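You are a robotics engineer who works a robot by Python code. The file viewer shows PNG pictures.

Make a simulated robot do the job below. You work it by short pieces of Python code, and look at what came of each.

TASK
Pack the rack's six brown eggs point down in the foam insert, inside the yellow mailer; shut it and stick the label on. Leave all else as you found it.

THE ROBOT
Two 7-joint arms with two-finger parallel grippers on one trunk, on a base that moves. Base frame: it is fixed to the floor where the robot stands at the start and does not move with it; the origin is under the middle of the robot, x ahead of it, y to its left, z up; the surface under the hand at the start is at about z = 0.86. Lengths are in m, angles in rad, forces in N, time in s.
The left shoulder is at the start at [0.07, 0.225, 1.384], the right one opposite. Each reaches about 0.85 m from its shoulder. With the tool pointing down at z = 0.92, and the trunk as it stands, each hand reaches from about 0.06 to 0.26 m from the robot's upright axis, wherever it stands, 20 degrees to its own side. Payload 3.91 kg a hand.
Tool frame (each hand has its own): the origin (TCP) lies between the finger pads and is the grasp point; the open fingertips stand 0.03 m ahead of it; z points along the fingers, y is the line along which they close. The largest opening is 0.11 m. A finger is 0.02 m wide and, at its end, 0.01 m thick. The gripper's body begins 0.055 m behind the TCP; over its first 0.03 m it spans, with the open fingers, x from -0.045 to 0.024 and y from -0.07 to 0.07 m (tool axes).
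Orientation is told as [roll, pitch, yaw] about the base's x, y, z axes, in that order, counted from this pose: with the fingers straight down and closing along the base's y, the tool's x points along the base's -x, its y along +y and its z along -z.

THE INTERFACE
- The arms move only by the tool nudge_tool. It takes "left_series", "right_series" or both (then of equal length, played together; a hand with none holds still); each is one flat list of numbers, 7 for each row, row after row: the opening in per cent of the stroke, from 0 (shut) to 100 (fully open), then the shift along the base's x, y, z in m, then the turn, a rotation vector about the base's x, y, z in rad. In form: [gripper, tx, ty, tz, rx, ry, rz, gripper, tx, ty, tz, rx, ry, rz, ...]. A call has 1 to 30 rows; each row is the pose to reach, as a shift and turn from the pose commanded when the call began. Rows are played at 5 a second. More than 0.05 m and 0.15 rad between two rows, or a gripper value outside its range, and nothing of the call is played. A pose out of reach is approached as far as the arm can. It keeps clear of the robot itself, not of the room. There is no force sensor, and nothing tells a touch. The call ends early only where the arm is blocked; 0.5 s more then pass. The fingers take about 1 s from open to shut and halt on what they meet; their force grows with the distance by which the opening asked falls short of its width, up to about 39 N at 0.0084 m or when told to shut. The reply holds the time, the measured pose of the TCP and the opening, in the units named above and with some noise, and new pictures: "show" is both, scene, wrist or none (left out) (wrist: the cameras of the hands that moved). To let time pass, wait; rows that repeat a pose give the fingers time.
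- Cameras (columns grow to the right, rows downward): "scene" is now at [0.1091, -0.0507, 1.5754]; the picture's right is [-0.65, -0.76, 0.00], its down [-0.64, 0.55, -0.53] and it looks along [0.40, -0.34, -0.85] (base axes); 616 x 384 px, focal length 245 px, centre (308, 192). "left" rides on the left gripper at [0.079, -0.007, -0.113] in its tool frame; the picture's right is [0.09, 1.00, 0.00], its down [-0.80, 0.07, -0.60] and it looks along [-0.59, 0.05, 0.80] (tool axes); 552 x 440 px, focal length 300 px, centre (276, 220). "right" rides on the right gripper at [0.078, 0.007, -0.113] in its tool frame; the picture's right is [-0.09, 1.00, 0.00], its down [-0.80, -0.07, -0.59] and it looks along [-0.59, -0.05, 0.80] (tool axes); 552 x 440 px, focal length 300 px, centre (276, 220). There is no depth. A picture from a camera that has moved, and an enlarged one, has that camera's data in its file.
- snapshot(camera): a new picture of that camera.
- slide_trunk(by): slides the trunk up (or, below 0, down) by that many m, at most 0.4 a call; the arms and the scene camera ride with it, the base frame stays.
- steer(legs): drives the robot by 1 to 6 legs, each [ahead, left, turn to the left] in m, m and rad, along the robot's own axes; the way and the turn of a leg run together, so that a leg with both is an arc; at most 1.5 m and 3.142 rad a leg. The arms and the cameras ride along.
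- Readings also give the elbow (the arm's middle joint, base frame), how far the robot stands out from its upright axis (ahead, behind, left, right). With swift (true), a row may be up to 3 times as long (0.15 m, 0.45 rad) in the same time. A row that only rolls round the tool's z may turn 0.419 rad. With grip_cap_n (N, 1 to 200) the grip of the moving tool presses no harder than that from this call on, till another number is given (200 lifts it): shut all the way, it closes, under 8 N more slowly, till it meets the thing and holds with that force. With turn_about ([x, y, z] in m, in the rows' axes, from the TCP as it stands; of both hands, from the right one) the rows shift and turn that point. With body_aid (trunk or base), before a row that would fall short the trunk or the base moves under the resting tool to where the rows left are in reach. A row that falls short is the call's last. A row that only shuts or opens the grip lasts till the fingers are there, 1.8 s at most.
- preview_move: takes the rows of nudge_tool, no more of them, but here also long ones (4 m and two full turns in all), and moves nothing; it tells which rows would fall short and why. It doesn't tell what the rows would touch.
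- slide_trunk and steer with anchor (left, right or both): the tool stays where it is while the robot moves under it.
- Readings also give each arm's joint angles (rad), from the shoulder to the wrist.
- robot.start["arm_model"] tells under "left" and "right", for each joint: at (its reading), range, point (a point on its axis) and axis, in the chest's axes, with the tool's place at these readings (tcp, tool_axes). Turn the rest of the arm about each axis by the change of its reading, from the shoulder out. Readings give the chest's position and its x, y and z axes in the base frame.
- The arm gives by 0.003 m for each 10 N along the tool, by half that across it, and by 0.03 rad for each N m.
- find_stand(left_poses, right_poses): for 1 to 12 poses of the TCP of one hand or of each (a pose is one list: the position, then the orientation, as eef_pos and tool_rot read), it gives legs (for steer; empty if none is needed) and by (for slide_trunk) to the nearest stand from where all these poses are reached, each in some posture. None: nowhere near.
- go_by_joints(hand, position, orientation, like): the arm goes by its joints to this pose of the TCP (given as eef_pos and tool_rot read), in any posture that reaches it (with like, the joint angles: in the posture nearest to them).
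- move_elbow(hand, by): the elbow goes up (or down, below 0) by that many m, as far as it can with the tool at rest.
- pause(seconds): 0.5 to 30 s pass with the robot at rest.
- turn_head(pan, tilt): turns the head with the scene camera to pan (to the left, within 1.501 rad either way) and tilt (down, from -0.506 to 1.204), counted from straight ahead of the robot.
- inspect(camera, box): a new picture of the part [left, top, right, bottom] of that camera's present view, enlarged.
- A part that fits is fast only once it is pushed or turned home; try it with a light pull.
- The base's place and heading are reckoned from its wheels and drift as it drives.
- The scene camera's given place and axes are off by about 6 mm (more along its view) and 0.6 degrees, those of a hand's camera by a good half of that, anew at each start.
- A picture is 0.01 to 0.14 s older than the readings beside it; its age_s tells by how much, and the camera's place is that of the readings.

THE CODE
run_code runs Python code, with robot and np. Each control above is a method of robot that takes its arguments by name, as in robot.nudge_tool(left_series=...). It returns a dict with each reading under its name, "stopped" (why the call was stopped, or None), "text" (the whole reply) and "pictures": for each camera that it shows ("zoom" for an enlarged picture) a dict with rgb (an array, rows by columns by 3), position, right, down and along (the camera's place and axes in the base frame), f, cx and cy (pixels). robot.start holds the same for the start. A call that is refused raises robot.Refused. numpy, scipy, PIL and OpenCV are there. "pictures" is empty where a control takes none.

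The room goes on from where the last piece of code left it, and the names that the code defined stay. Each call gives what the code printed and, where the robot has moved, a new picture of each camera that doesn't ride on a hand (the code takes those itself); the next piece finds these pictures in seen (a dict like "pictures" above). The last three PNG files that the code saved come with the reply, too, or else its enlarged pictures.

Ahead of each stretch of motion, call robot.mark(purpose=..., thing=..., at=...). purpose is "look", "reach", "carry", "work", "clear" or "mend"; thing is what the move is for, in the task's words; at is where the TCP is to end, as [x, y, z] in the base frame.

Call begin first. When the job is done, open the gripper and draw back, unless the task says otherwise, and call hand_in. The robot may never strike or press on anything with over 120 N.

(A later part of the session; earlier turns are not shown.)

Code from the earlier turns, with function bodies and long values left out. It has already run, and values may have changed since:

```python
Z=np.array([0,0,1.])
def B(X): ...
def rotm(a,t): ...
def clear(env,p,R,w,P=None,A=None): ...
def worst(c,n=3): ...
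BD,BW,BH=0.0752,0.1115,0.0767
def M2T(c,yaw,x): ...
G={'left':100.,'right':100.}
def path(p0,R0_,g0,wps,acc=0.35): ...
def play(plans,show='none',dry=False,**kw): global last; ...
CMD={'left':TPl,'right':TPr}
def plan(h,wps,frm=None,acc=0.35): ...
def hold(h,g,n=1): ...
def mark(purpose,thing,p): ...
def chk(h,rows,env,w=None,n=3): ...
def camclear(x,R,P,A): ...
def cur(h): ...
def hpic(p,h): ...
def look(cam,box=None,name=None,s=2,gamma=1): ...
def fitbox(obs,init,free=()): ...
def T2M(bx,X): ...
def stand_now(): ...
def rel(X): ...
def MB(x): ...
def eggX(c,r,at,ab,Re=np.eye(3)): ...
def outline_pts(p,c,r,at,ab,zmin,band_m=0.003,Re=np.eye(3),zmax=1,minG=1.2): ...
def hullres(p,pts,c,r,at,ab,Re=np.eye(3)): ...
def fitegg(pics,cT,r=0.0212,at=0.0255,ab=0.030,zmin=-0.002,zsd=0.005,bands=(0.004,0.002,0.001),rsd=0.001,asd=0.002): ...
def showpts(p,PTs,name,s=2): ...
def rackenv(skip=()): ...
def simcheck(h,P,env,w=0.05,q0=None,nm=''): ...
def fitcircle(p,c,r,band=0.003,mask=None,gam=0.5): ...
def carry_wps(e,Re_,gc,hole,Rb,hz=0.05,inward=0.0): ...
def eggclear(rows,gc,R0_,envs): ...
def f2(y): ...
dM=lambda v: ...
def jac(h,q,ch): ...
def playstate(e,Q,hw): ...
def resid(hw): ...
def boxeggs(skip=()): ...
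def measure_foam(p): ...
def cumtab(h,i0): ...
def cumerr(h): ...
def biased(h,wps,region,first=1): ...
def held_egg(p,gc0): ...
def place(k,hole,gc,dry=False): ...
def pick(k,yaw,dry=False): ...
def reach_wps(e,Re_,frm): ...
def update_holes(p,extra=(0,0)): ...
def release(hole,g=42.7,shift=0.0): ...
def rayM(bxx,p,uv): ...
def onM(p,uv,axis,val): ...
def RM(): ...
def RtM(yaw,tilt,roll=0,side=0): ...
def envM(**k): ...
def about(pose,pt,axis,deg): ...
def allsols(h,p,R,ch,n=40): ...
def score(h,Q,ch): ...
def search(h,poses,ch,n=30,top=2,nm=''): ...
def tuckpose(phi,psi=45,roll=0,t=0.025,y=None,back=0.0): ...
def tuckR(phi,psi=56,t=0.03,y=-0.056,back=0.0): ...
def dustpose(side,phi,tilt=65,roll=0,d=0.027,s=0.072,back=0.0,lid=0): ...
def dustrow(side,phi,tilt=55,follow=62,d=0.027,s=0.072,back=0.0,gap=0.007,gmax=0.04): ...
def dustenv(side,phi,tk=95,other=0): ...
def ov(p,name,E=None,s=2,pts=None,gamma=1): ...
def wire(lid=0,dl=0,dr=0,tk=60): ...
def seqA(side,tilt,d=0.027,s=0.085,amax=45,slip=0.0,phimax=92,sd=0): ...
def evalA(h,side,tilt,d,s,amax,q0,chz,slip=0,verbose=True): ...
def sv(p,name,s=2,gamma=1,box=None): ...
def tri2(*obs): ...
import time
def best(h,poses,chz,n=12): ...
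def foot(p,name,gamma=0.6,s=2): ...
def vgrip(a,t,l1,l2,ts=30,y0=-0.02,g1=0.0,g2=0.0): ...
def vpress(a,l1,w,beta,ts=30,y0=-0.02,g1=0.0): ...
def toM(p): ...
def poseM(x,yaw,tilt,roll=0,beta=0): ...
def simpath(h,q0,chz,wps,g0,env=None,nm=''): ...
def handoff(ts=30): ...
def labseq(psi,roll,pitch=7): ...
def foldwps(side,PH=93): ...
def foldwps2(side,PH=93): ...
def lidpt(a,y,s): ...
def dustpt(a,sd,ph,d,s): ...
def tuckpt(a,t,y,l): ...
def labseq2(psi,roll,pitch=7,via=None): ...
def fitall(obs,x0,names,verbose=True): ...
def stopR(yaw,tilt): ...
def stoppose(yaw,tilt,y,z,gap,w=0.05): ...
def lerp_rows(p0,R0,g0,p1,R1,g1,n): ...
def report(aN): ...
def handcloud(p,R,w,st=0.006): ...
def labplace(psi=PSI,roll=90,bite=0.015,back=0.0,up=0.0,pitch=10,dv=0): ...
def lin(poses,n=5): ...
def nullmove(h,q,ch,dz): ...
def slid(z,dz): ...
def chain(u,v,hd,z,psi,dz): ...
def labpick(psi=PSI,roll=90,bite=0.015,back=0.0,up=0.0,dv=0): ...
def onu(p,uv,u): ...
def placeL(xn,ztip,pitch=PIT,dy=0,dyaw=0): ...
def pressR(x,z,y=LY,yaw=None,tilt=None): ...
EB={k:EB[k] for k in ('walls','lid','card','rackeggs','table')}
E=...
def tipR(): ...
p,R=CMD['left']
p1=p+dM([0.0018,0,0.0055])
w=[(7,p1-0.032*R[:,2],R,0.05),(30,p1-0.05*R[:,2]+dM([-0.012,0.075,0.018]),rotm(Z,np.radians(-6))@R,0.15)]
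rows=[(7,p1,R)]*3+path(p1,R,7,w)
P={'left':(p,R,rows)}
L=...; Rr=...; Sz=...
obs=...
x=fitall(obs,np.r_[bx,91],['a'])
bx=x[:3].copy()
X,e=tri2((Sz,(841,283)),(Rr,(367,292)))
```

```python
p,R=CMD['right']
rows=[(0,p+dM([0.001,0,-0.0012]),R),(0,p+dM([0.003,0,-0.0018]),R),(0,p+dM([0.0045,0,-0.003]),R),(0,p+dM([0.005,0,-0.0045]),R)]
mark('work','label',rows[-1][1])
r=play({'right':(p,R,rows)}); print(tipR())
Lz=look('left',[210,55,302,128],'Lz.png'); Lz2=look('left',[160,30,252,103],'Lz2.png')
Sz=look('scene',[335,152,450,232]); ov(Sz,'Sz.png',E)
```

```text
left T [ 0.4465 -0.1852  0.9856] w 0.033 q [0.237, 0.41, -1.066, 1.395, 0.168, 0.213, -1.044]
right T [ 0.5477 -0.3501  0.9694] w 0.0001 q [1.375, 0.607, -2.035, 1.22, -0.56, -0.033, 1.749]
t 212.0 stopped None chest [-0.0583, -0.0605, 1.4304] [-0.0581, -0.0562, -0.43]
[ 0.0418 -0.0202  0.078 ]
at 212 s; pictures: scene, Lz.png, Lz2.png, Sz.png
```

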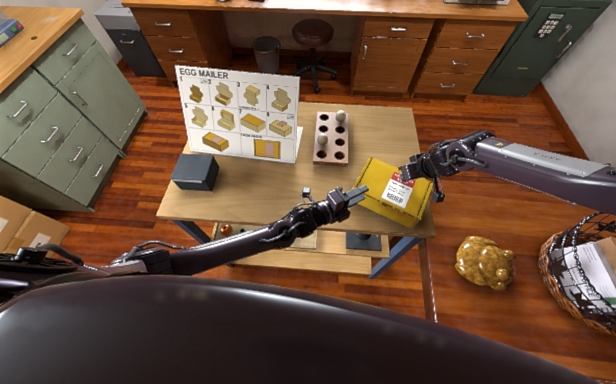

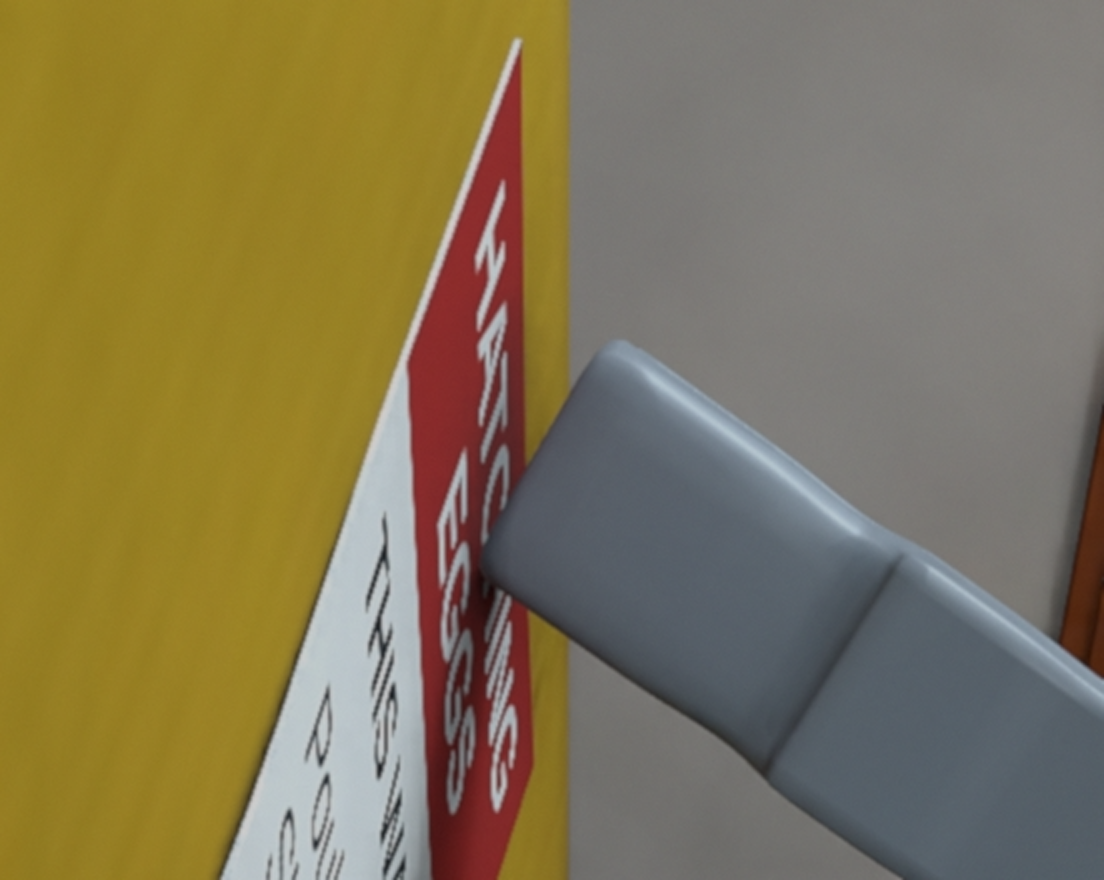

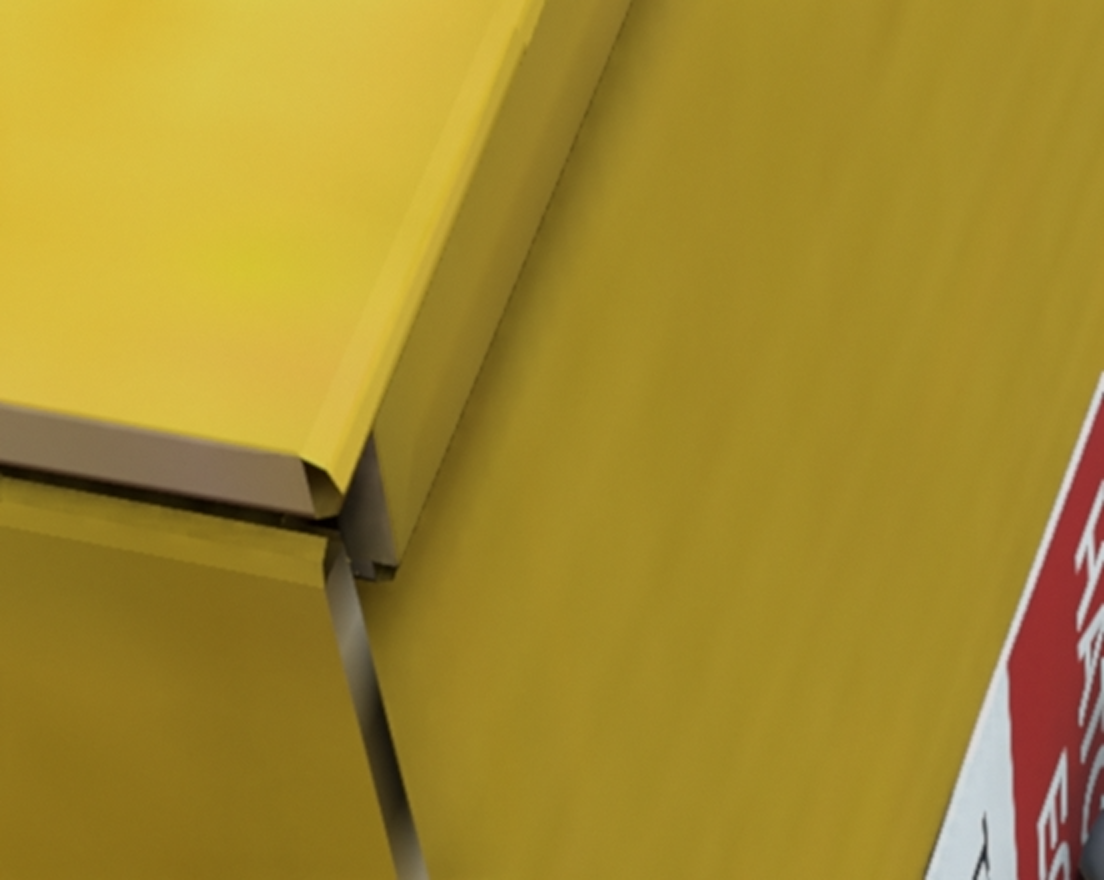

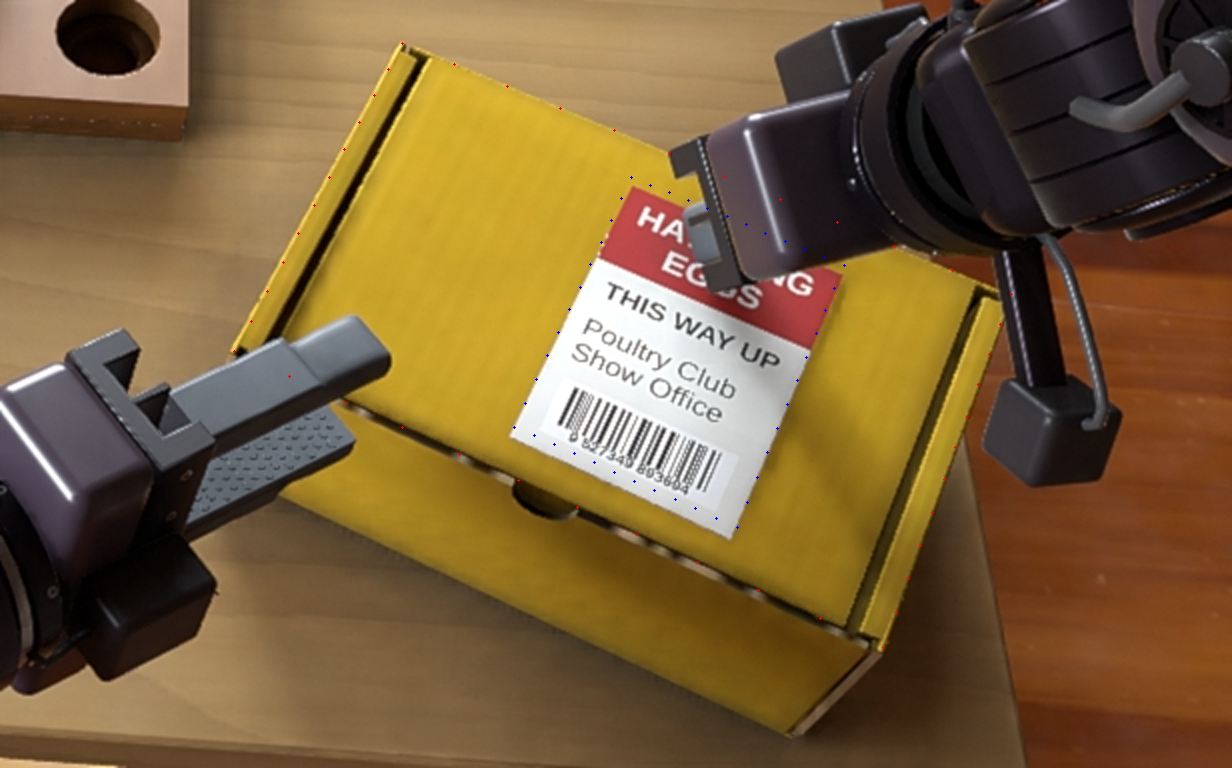

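```python
def hop(x0,x1,z1):
    p,R=CMD['right']
    w=[(0,*pressR(x0,0.087),0.05),(0,*pressR((x0+x1)/2,0.092),0.08),(0,*pressR(x1,0.086),0.07),(0,*pressR(x1,z1),0.025)]
    rows=path(p,R,0,w); return {'right':(p,R,rows+[rows[-1]])}
print('cmd',toM(CMD['right'][0]+CMD['right'][1]@np.array([0.009,0,0.03])))
P=hop(0.042,-0.003,0.071); mark('work','label',P['right'][2][-1][1]); r=play(P); print(tipR())
Lz2=look('left',[160,30,252,103],'Lz2.png')
P=hop(-0.003,-0.040,0.0695); mark('work','label',P['right'][2][-1][1])
print(worst(clear({'L':handcloud(*cur('left'),0.033)},*P['right'][2][-1][1:],0.0),2))
r=play(P); print(tipR())
L=look('left',name='L.png'); Lz=look('left',[160,30,252,103],'Lz.png')
```

```text
cmd [ 0.0444 -0.0202  0.072 ]
left T [ 0.446  -0.1851  0.9872] w 0.033 q [0.237, 0.407, -1.066, 1.388, 0.169, 0.22, -1.045]
right T [ 0.5058 -0.3293  0.9681] w 0.0001 q [1.368, 0.691, -2.035, 1.422, -0.546, -0.168, 1.785]
t 214.1 stopped None chest [-0.058, -0.0592, 1.4326] [-0.0581, -0.0562, -0.43]
[-0.0048 -0.0185  0.0767]
[('L/rail', 0.047), ('L/motor', 0.0733)]
left T [ 0.4458 -0.1852  0.9872] w 0.033 q [0.237, 0.41, -1.066, 1.393, 0.168, 0.215, -1.045]
right T [ 0.4721 -0.3164  0.9662] w 0.0001 q [1.37, 0.745, -2.053, 1.564, -0.534, -0.262, 1.813]
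t 216.0 stopped None chest [-0.059, -0.0592, 1.4311] [-0.0581, -0.0562, -0.43]
[-0.0408 -0.0206  0.0749]
at 216 s; pictures: scene, Lz2.png, L.png, Lz.png
```

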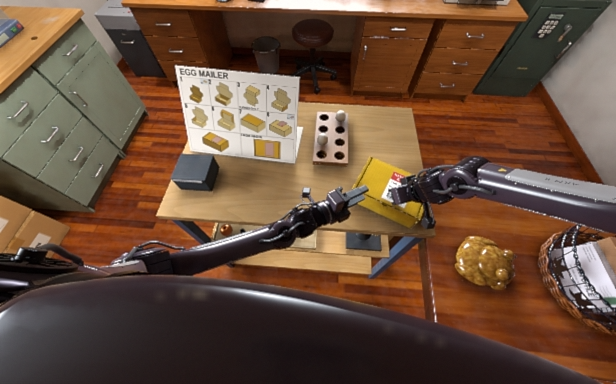

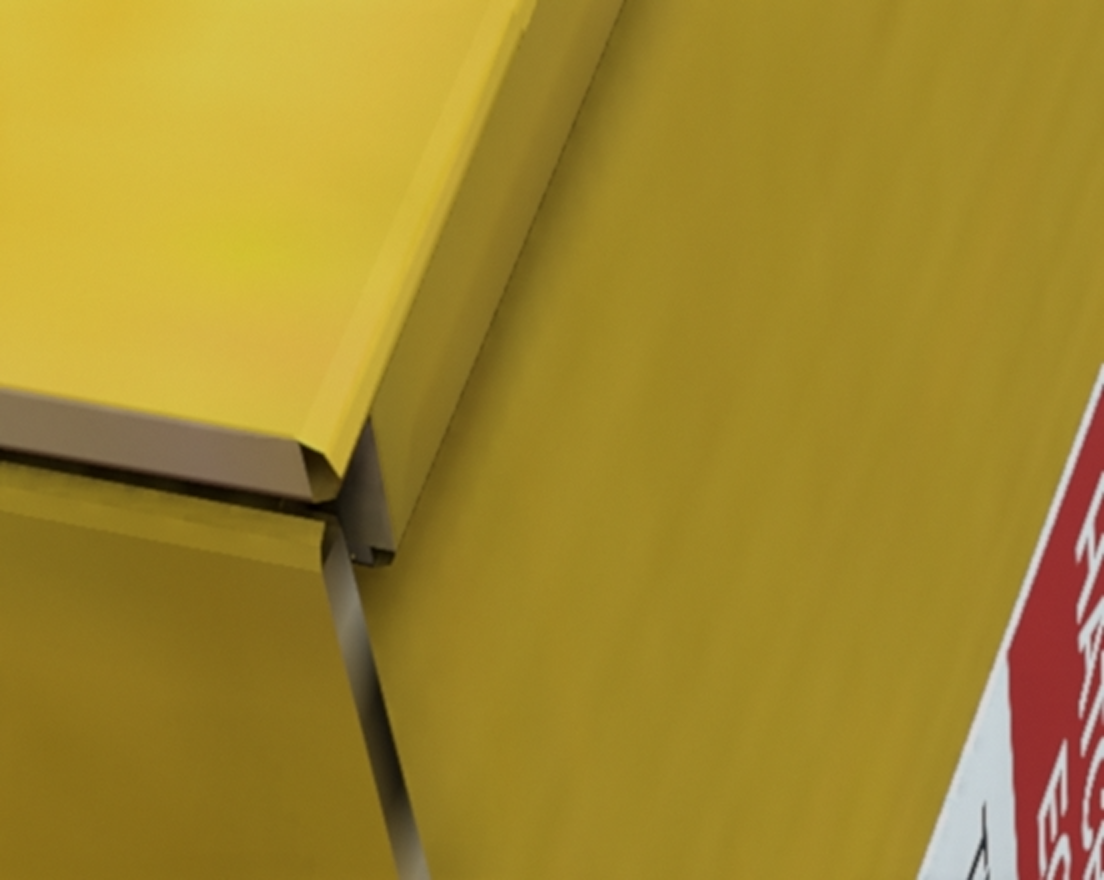

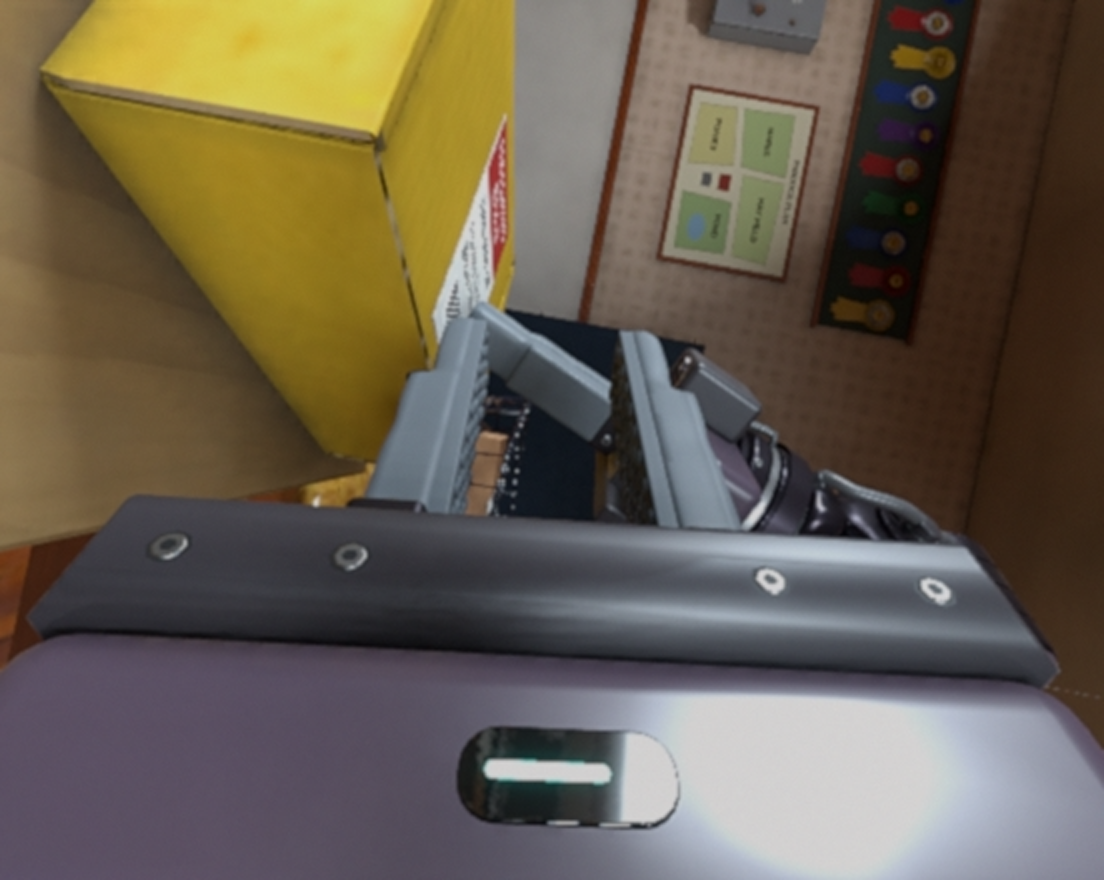

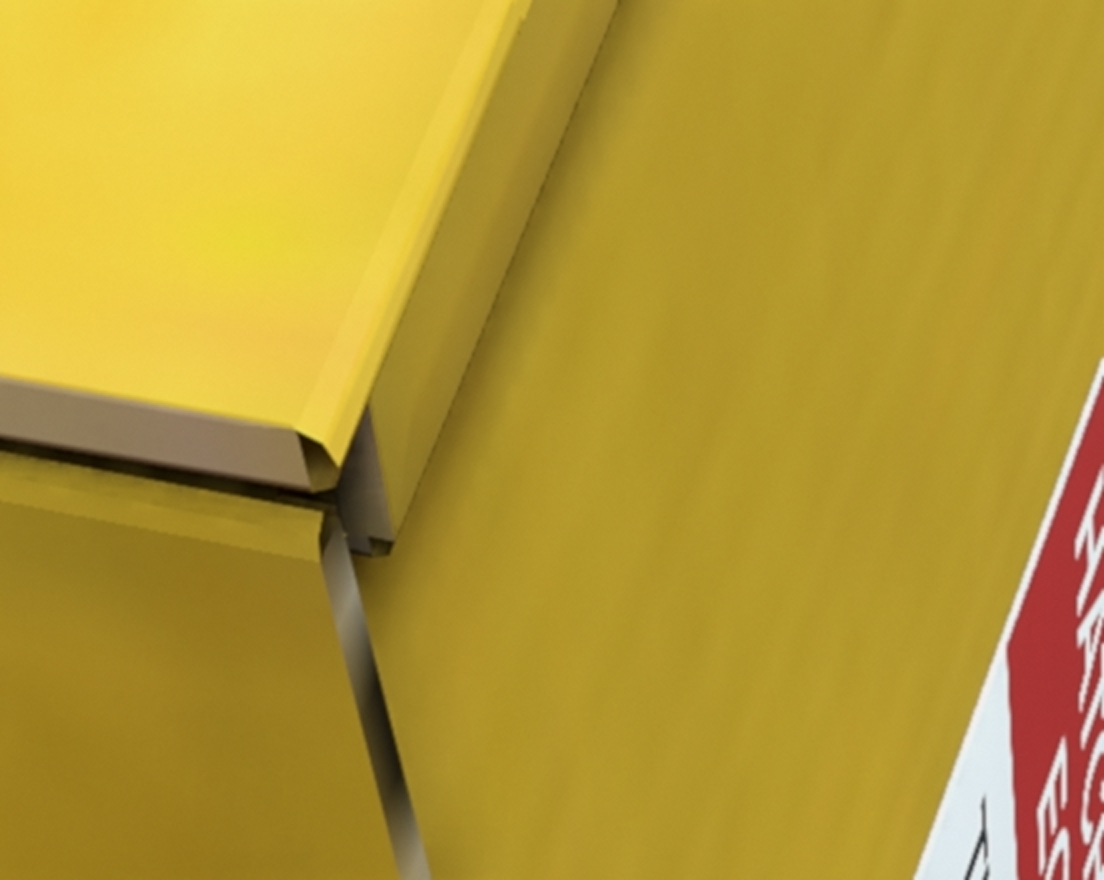

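```python
Ra=look('right',name='Ra.png',gamma=1.2); La=look('left',[160,30,290,190],'La.png')
p,R=CMD['right']
rows=[(0,p+dM([0,0.001,0.002]),R),(0,p+dM([0,0.004,0.0022]),R),(0,p+dM([0,0.007,0.0022]),R)]
mark('work','label',rows[-1][1])
r=play({'right':(p,R,rows)}); print(tipR())
Lb=look('left',[160,30,290,190],'Lb.png'); Rb=look('right',name='Rb.png',gamma=1.2)
```

```text
left T [ 0.4469 -0.1874  0.9847] w 0.033 q [0.237, 0.407, -1.066, 1.388, 0.169, 0.218, -1.045]
right T [ 0.475  -0.3106  0.9665] w 0.0001 q [1.381, 0.717, -2.068, 1.553, -0.539, -0.264, 1.84]
t 216.9 stopped None chest [-0.0574, -0.0608, 1.4313] [-0.0581, -0.0562, -0.43]
[-0.0407 -0.0143  0.0751]
at 217 s; pictures: scene, La.png, Lb.png, Rb.png
```

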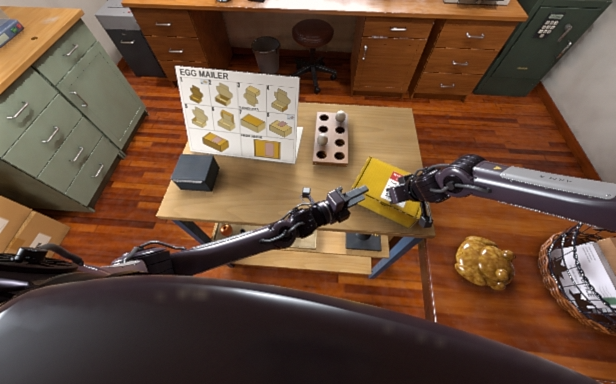

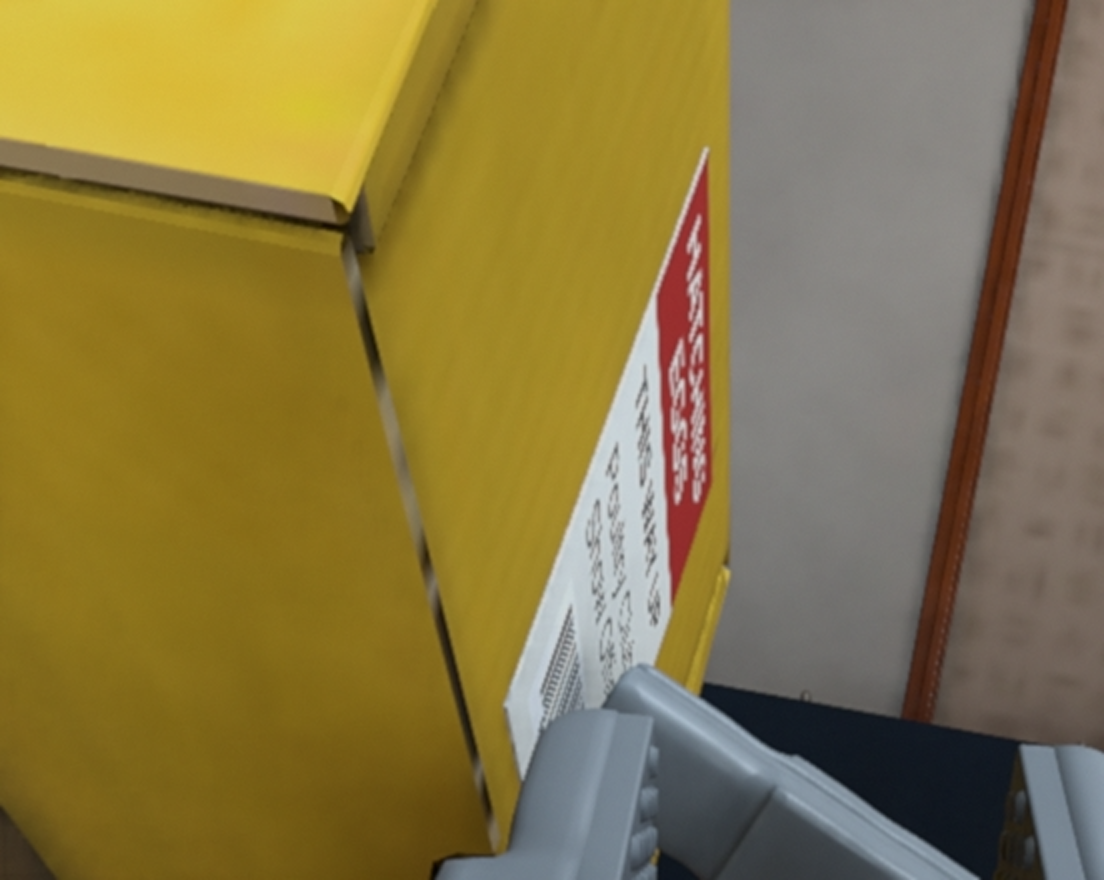

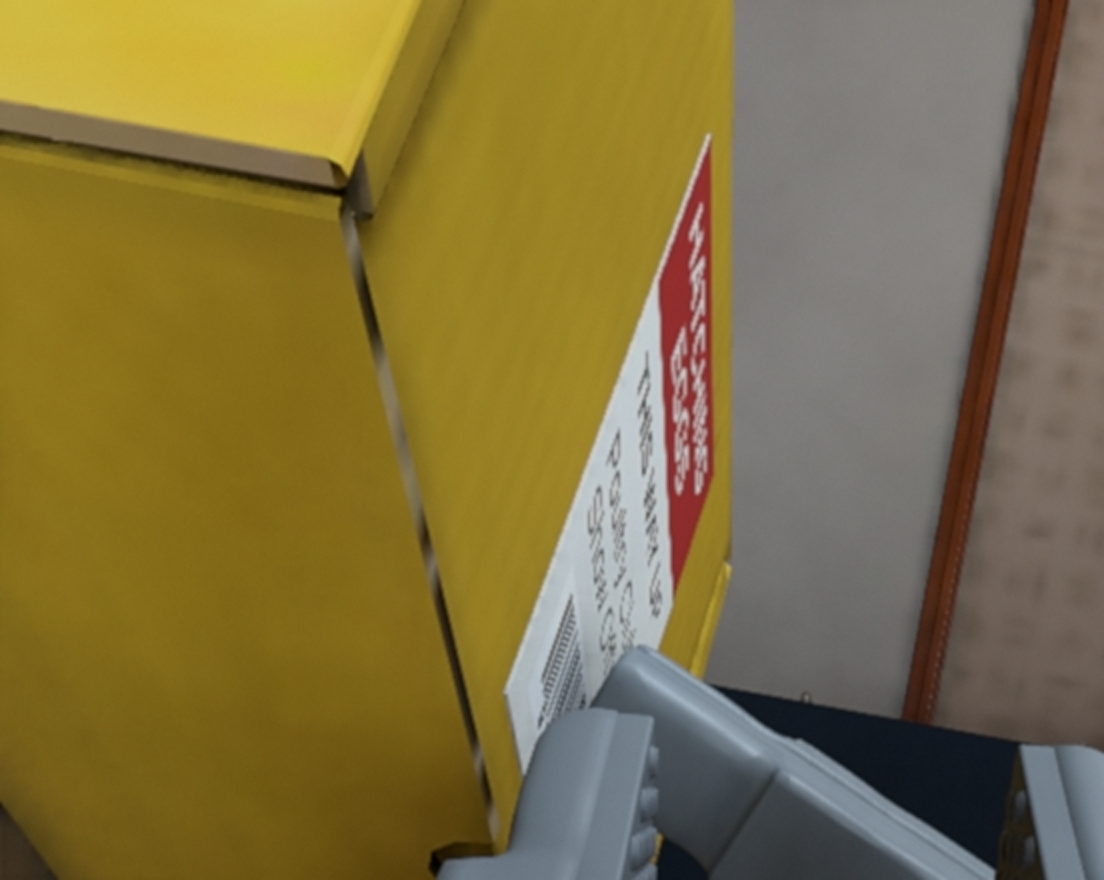

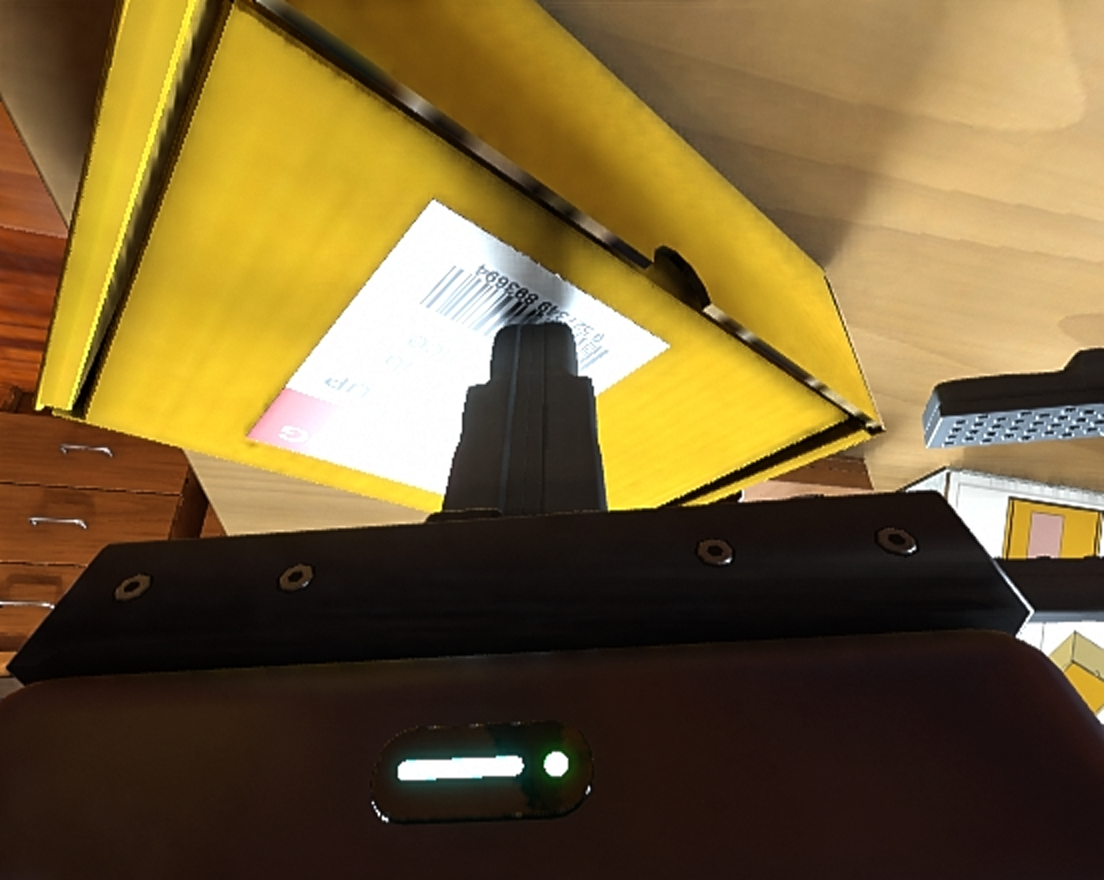

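```python
p,R=CMD['right']
wr=[(0,p+0.025*Z,R,0.08),(100,p+dM([-0.05,-0.12,0.15]),R,0.2)]
pl,Rl_=cur('left')
wl=[(100,pl+B([-0.07,0.14,0.1]),rotm(dM([0,1,0]),np.radians(10))@Rl_,0.2)]
P={'right':(p,R,path(p,R,0,wr)),'left':(pl,Rl_,path(pl,Rl_,G['left'],wl))}
for h in P: simcheck(h,P[h],None,nm=h)
chk('left',P['left'][2],EB); 
if play(P,dry=True):
    mark('clear','yellow mailer',wr[-1][1])
    r=play(P,grip_cap_n=200)
    S=look('scene',name='S.png'); Sz=look('scene',[335,152,450,232],'Sz.png'); Rr=look('right',name='Rr.png')
```

```text
right    j4 0.41 j2min 0.73 body 0.201 dq 0.12 sw 101 q [ 1.74  1.33 -2.03  2.1  -0.88 -0.21  1.77]
   cam self 0.096 rows 9
left     j4 0.41 j2min 0.45 body 0.111 dq 0.16 sw 85 q [ 0.01  1.06 -0.91  2.11  0.14 -0.01 -0.78]
   cam self 0.086 rows 7
[('walls/tip-', 0.034, 0), ('lid/tip-', 0.0401, 0), ('walls/fin-', 0.0523, 0)]
9 rows: every row is in reach
left T [ 0.3774 -0.0473  1.0867] w 0.1099 q [0.002, 1.059, -0.906, 2.112, 0.138, -0.019, -0.782]
right T [ 0.3806 -0.3979  1.1154] w 0.1097 q [1.698, 1.339, -1.986, 2.105, -0.883, -0.215, 1.765]
t 219.0 stopped None chest [-0.0583, -0.0606, 1.4295] [-0.0581, -0.0562, -0.43]
at 219 s; pictures: scene, S.png, Sz.png, Rr.png
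```

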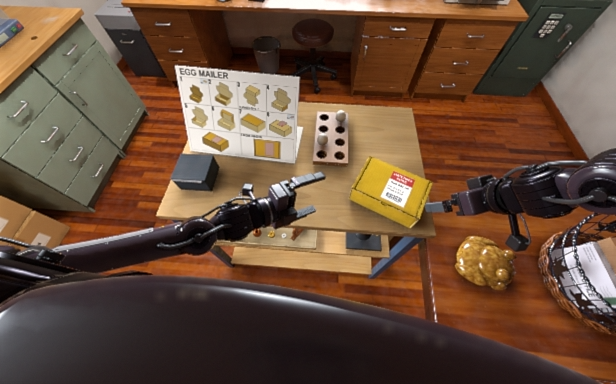

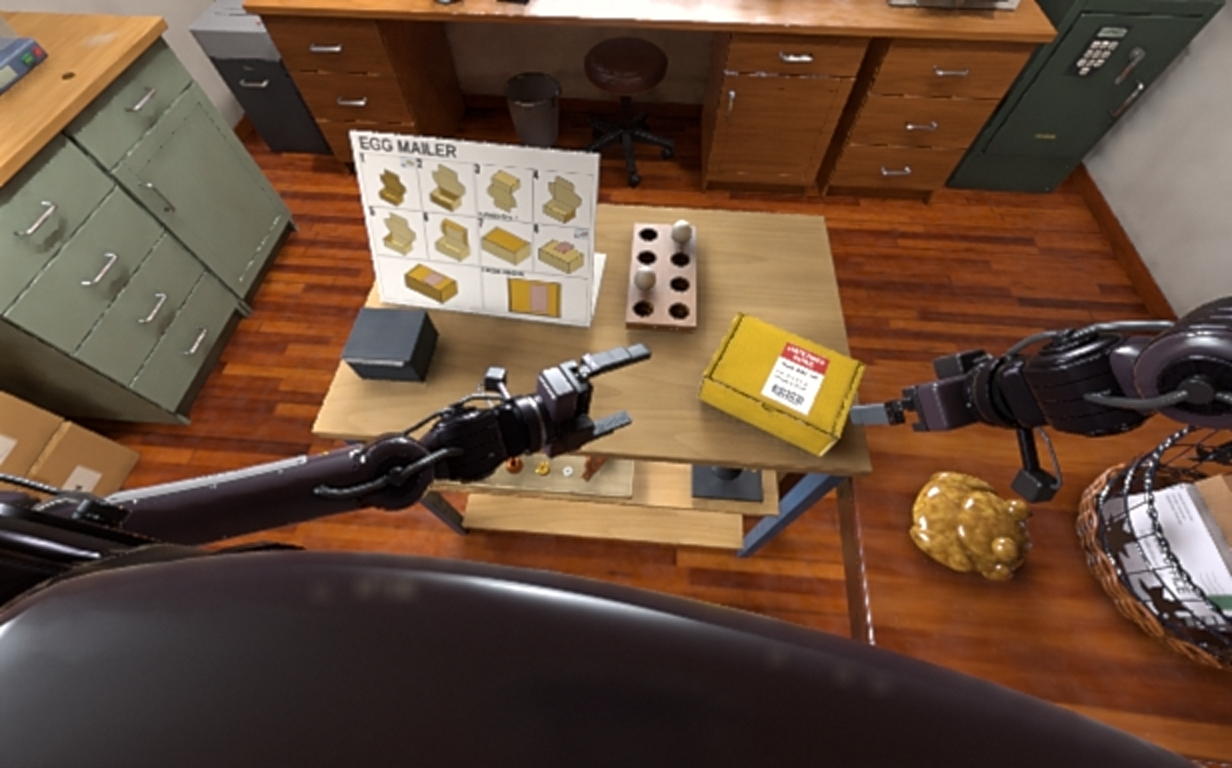

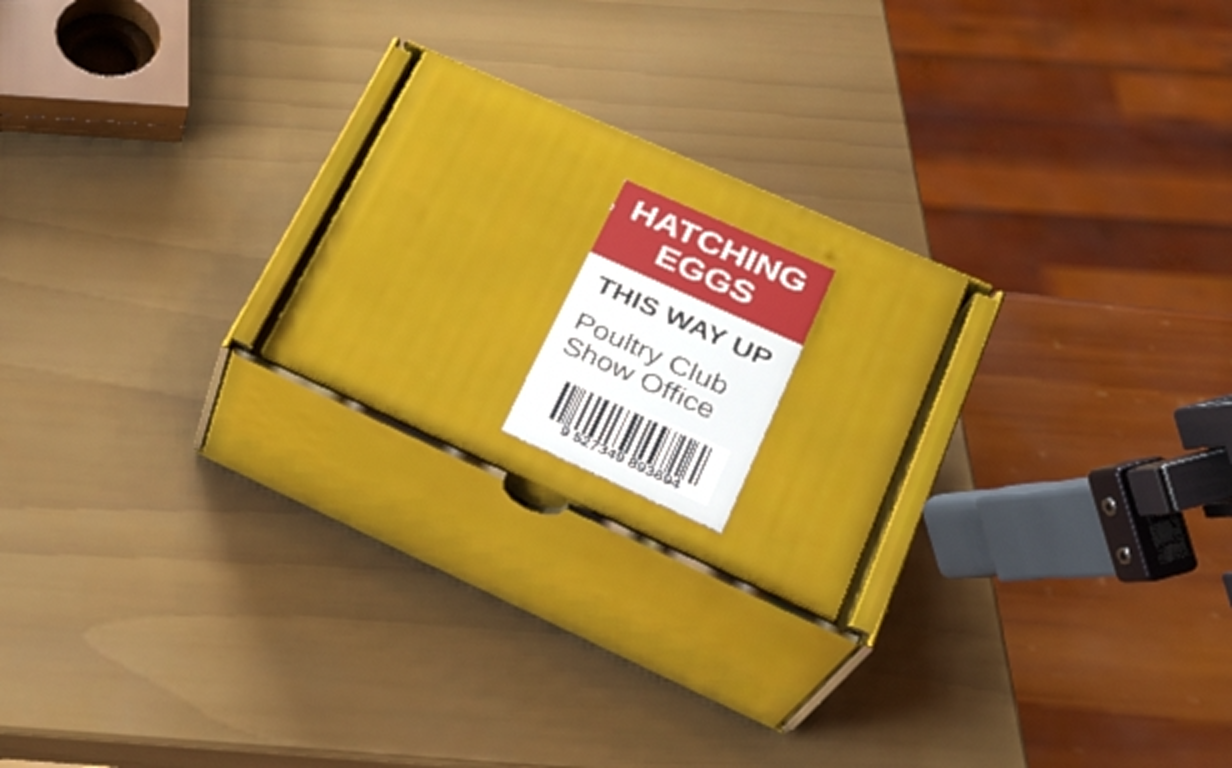

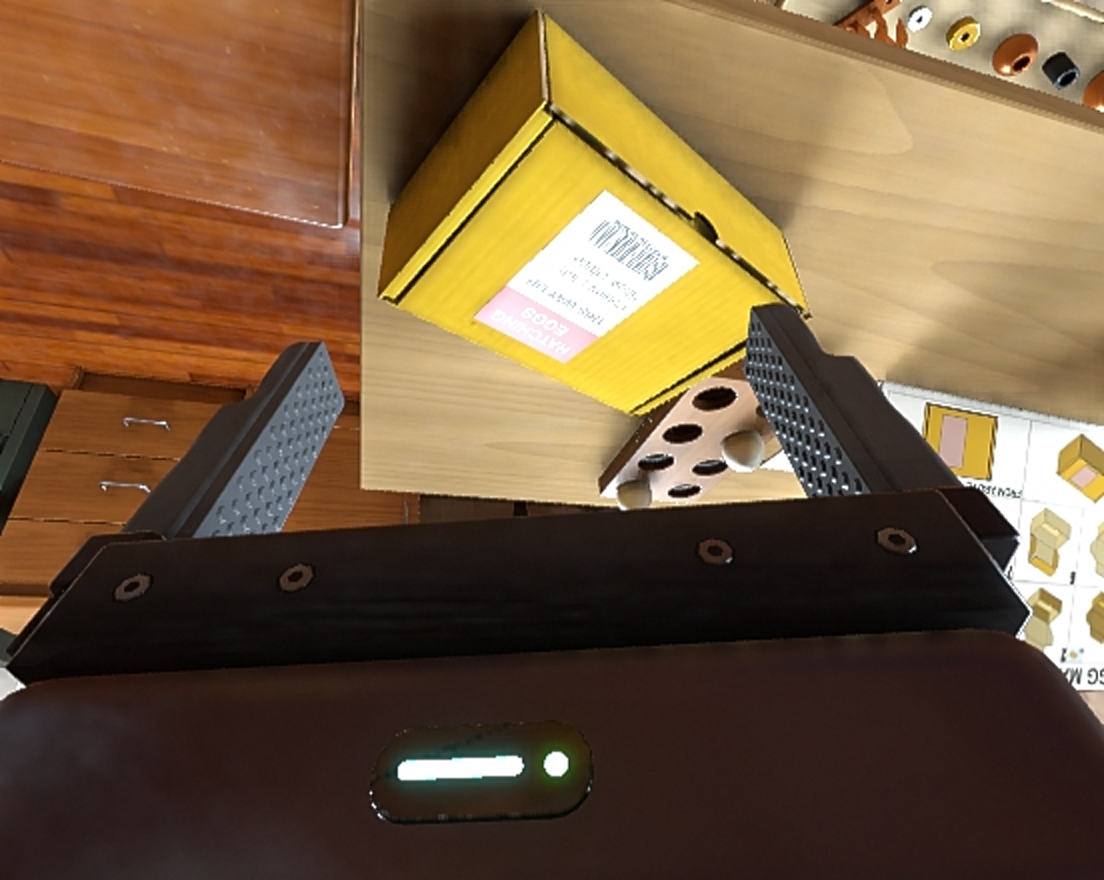

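```python
time.sleep(3)
Sz=look('scene',[335,152,450,232],'Sz.png'); Rz2=look('right',[170,0,420,215],'Rz2.png',gamma=1.2)
obs=[(Sz,(221,346),(-BD,BW,0.078)),(Sz,(874,646),(-BD,-BW,0.078)),(Sz,(788,731),(-BD,-BW,0)),(Sz,(396,38),(BD,BW,0.078)),(Sz,(1003,292),(BD,-BW,0.078))]
x=fitall(obs,np.r_[bx,92],['a']); bx=x[:3].copy()
C4=np.array([onM(Sz,uv,2,z) for uv,z in (((626,180),0.0785),((834,270),0.0785),((723,532),0.0745),((502,430),0.0745))]); print(C4,C4.mean(0))
print('corners T',[np.round(M2T(bx[:2],bx[2],np.array(c))[:2],3) for c in ((-BD,BW,0),(-BD,-BW,0),(BD,-BW,0),(BD,BW,0))])
```

```text
[  0.5225  -0.3097 -24.4679] {'a': 92.0} res [ 1.4 -0.  -0.  -0.9 -1.   1.5 -0.3  0.1  0.  -0.6]
[[ 0.0558  0.0165  0.0785]
 [ 0.0547 -0.0585  0.0785]
 [-0.0584 -0.0581  0.0745]
 [-0.0578  0.0181  0.0745]] [-0.0015 -0.0205  0.0765]
corners T [array([ 0.5  , -0.177]), array([ 0.408, -0.38 ]), array([ 0.545, -0.442]), array([ 0.637, -0.239])]
at 219 s; pictures: Sz.png, Rz2.png
```

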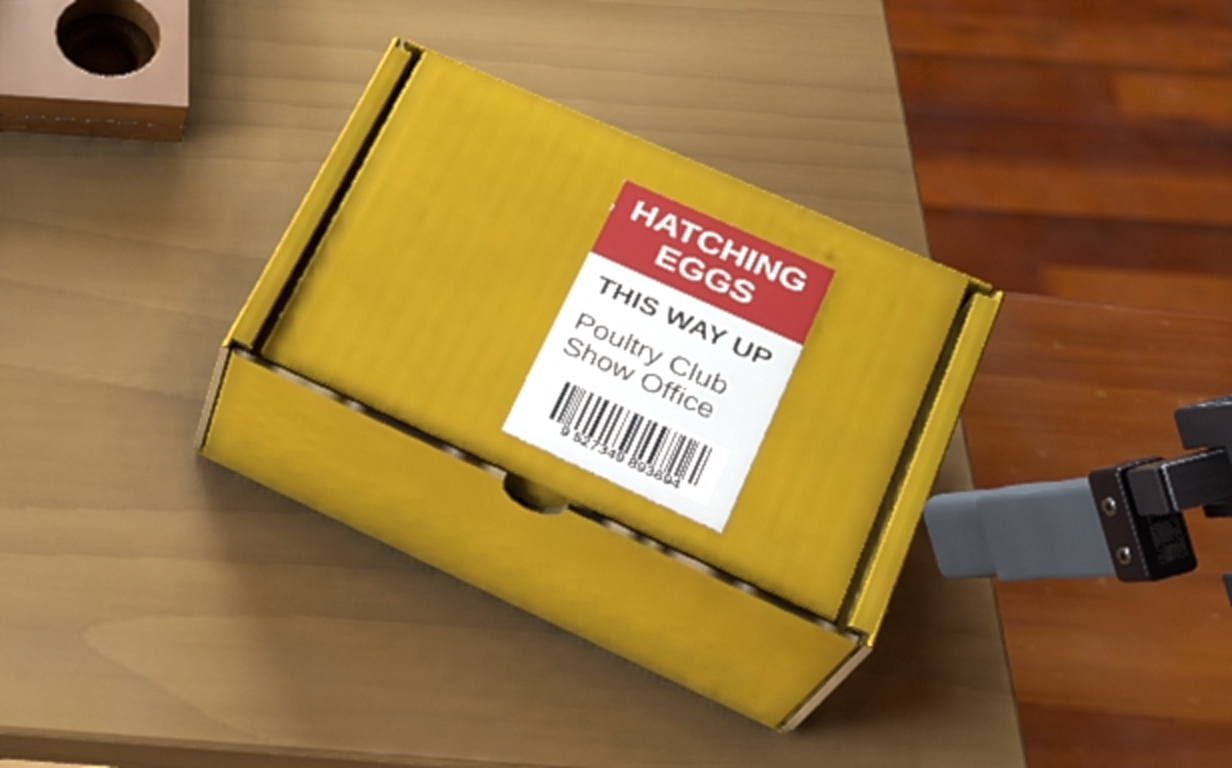

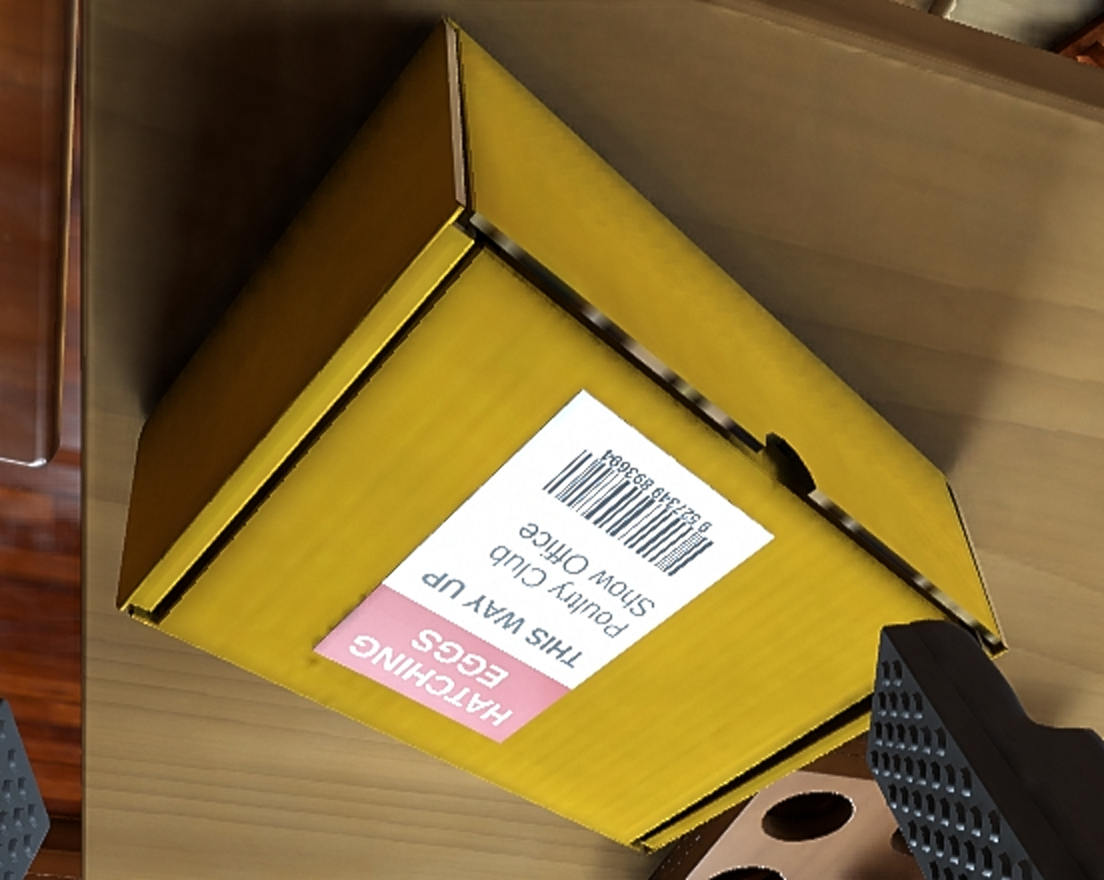

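Request:
hand_in()

```text
Handed in.
```

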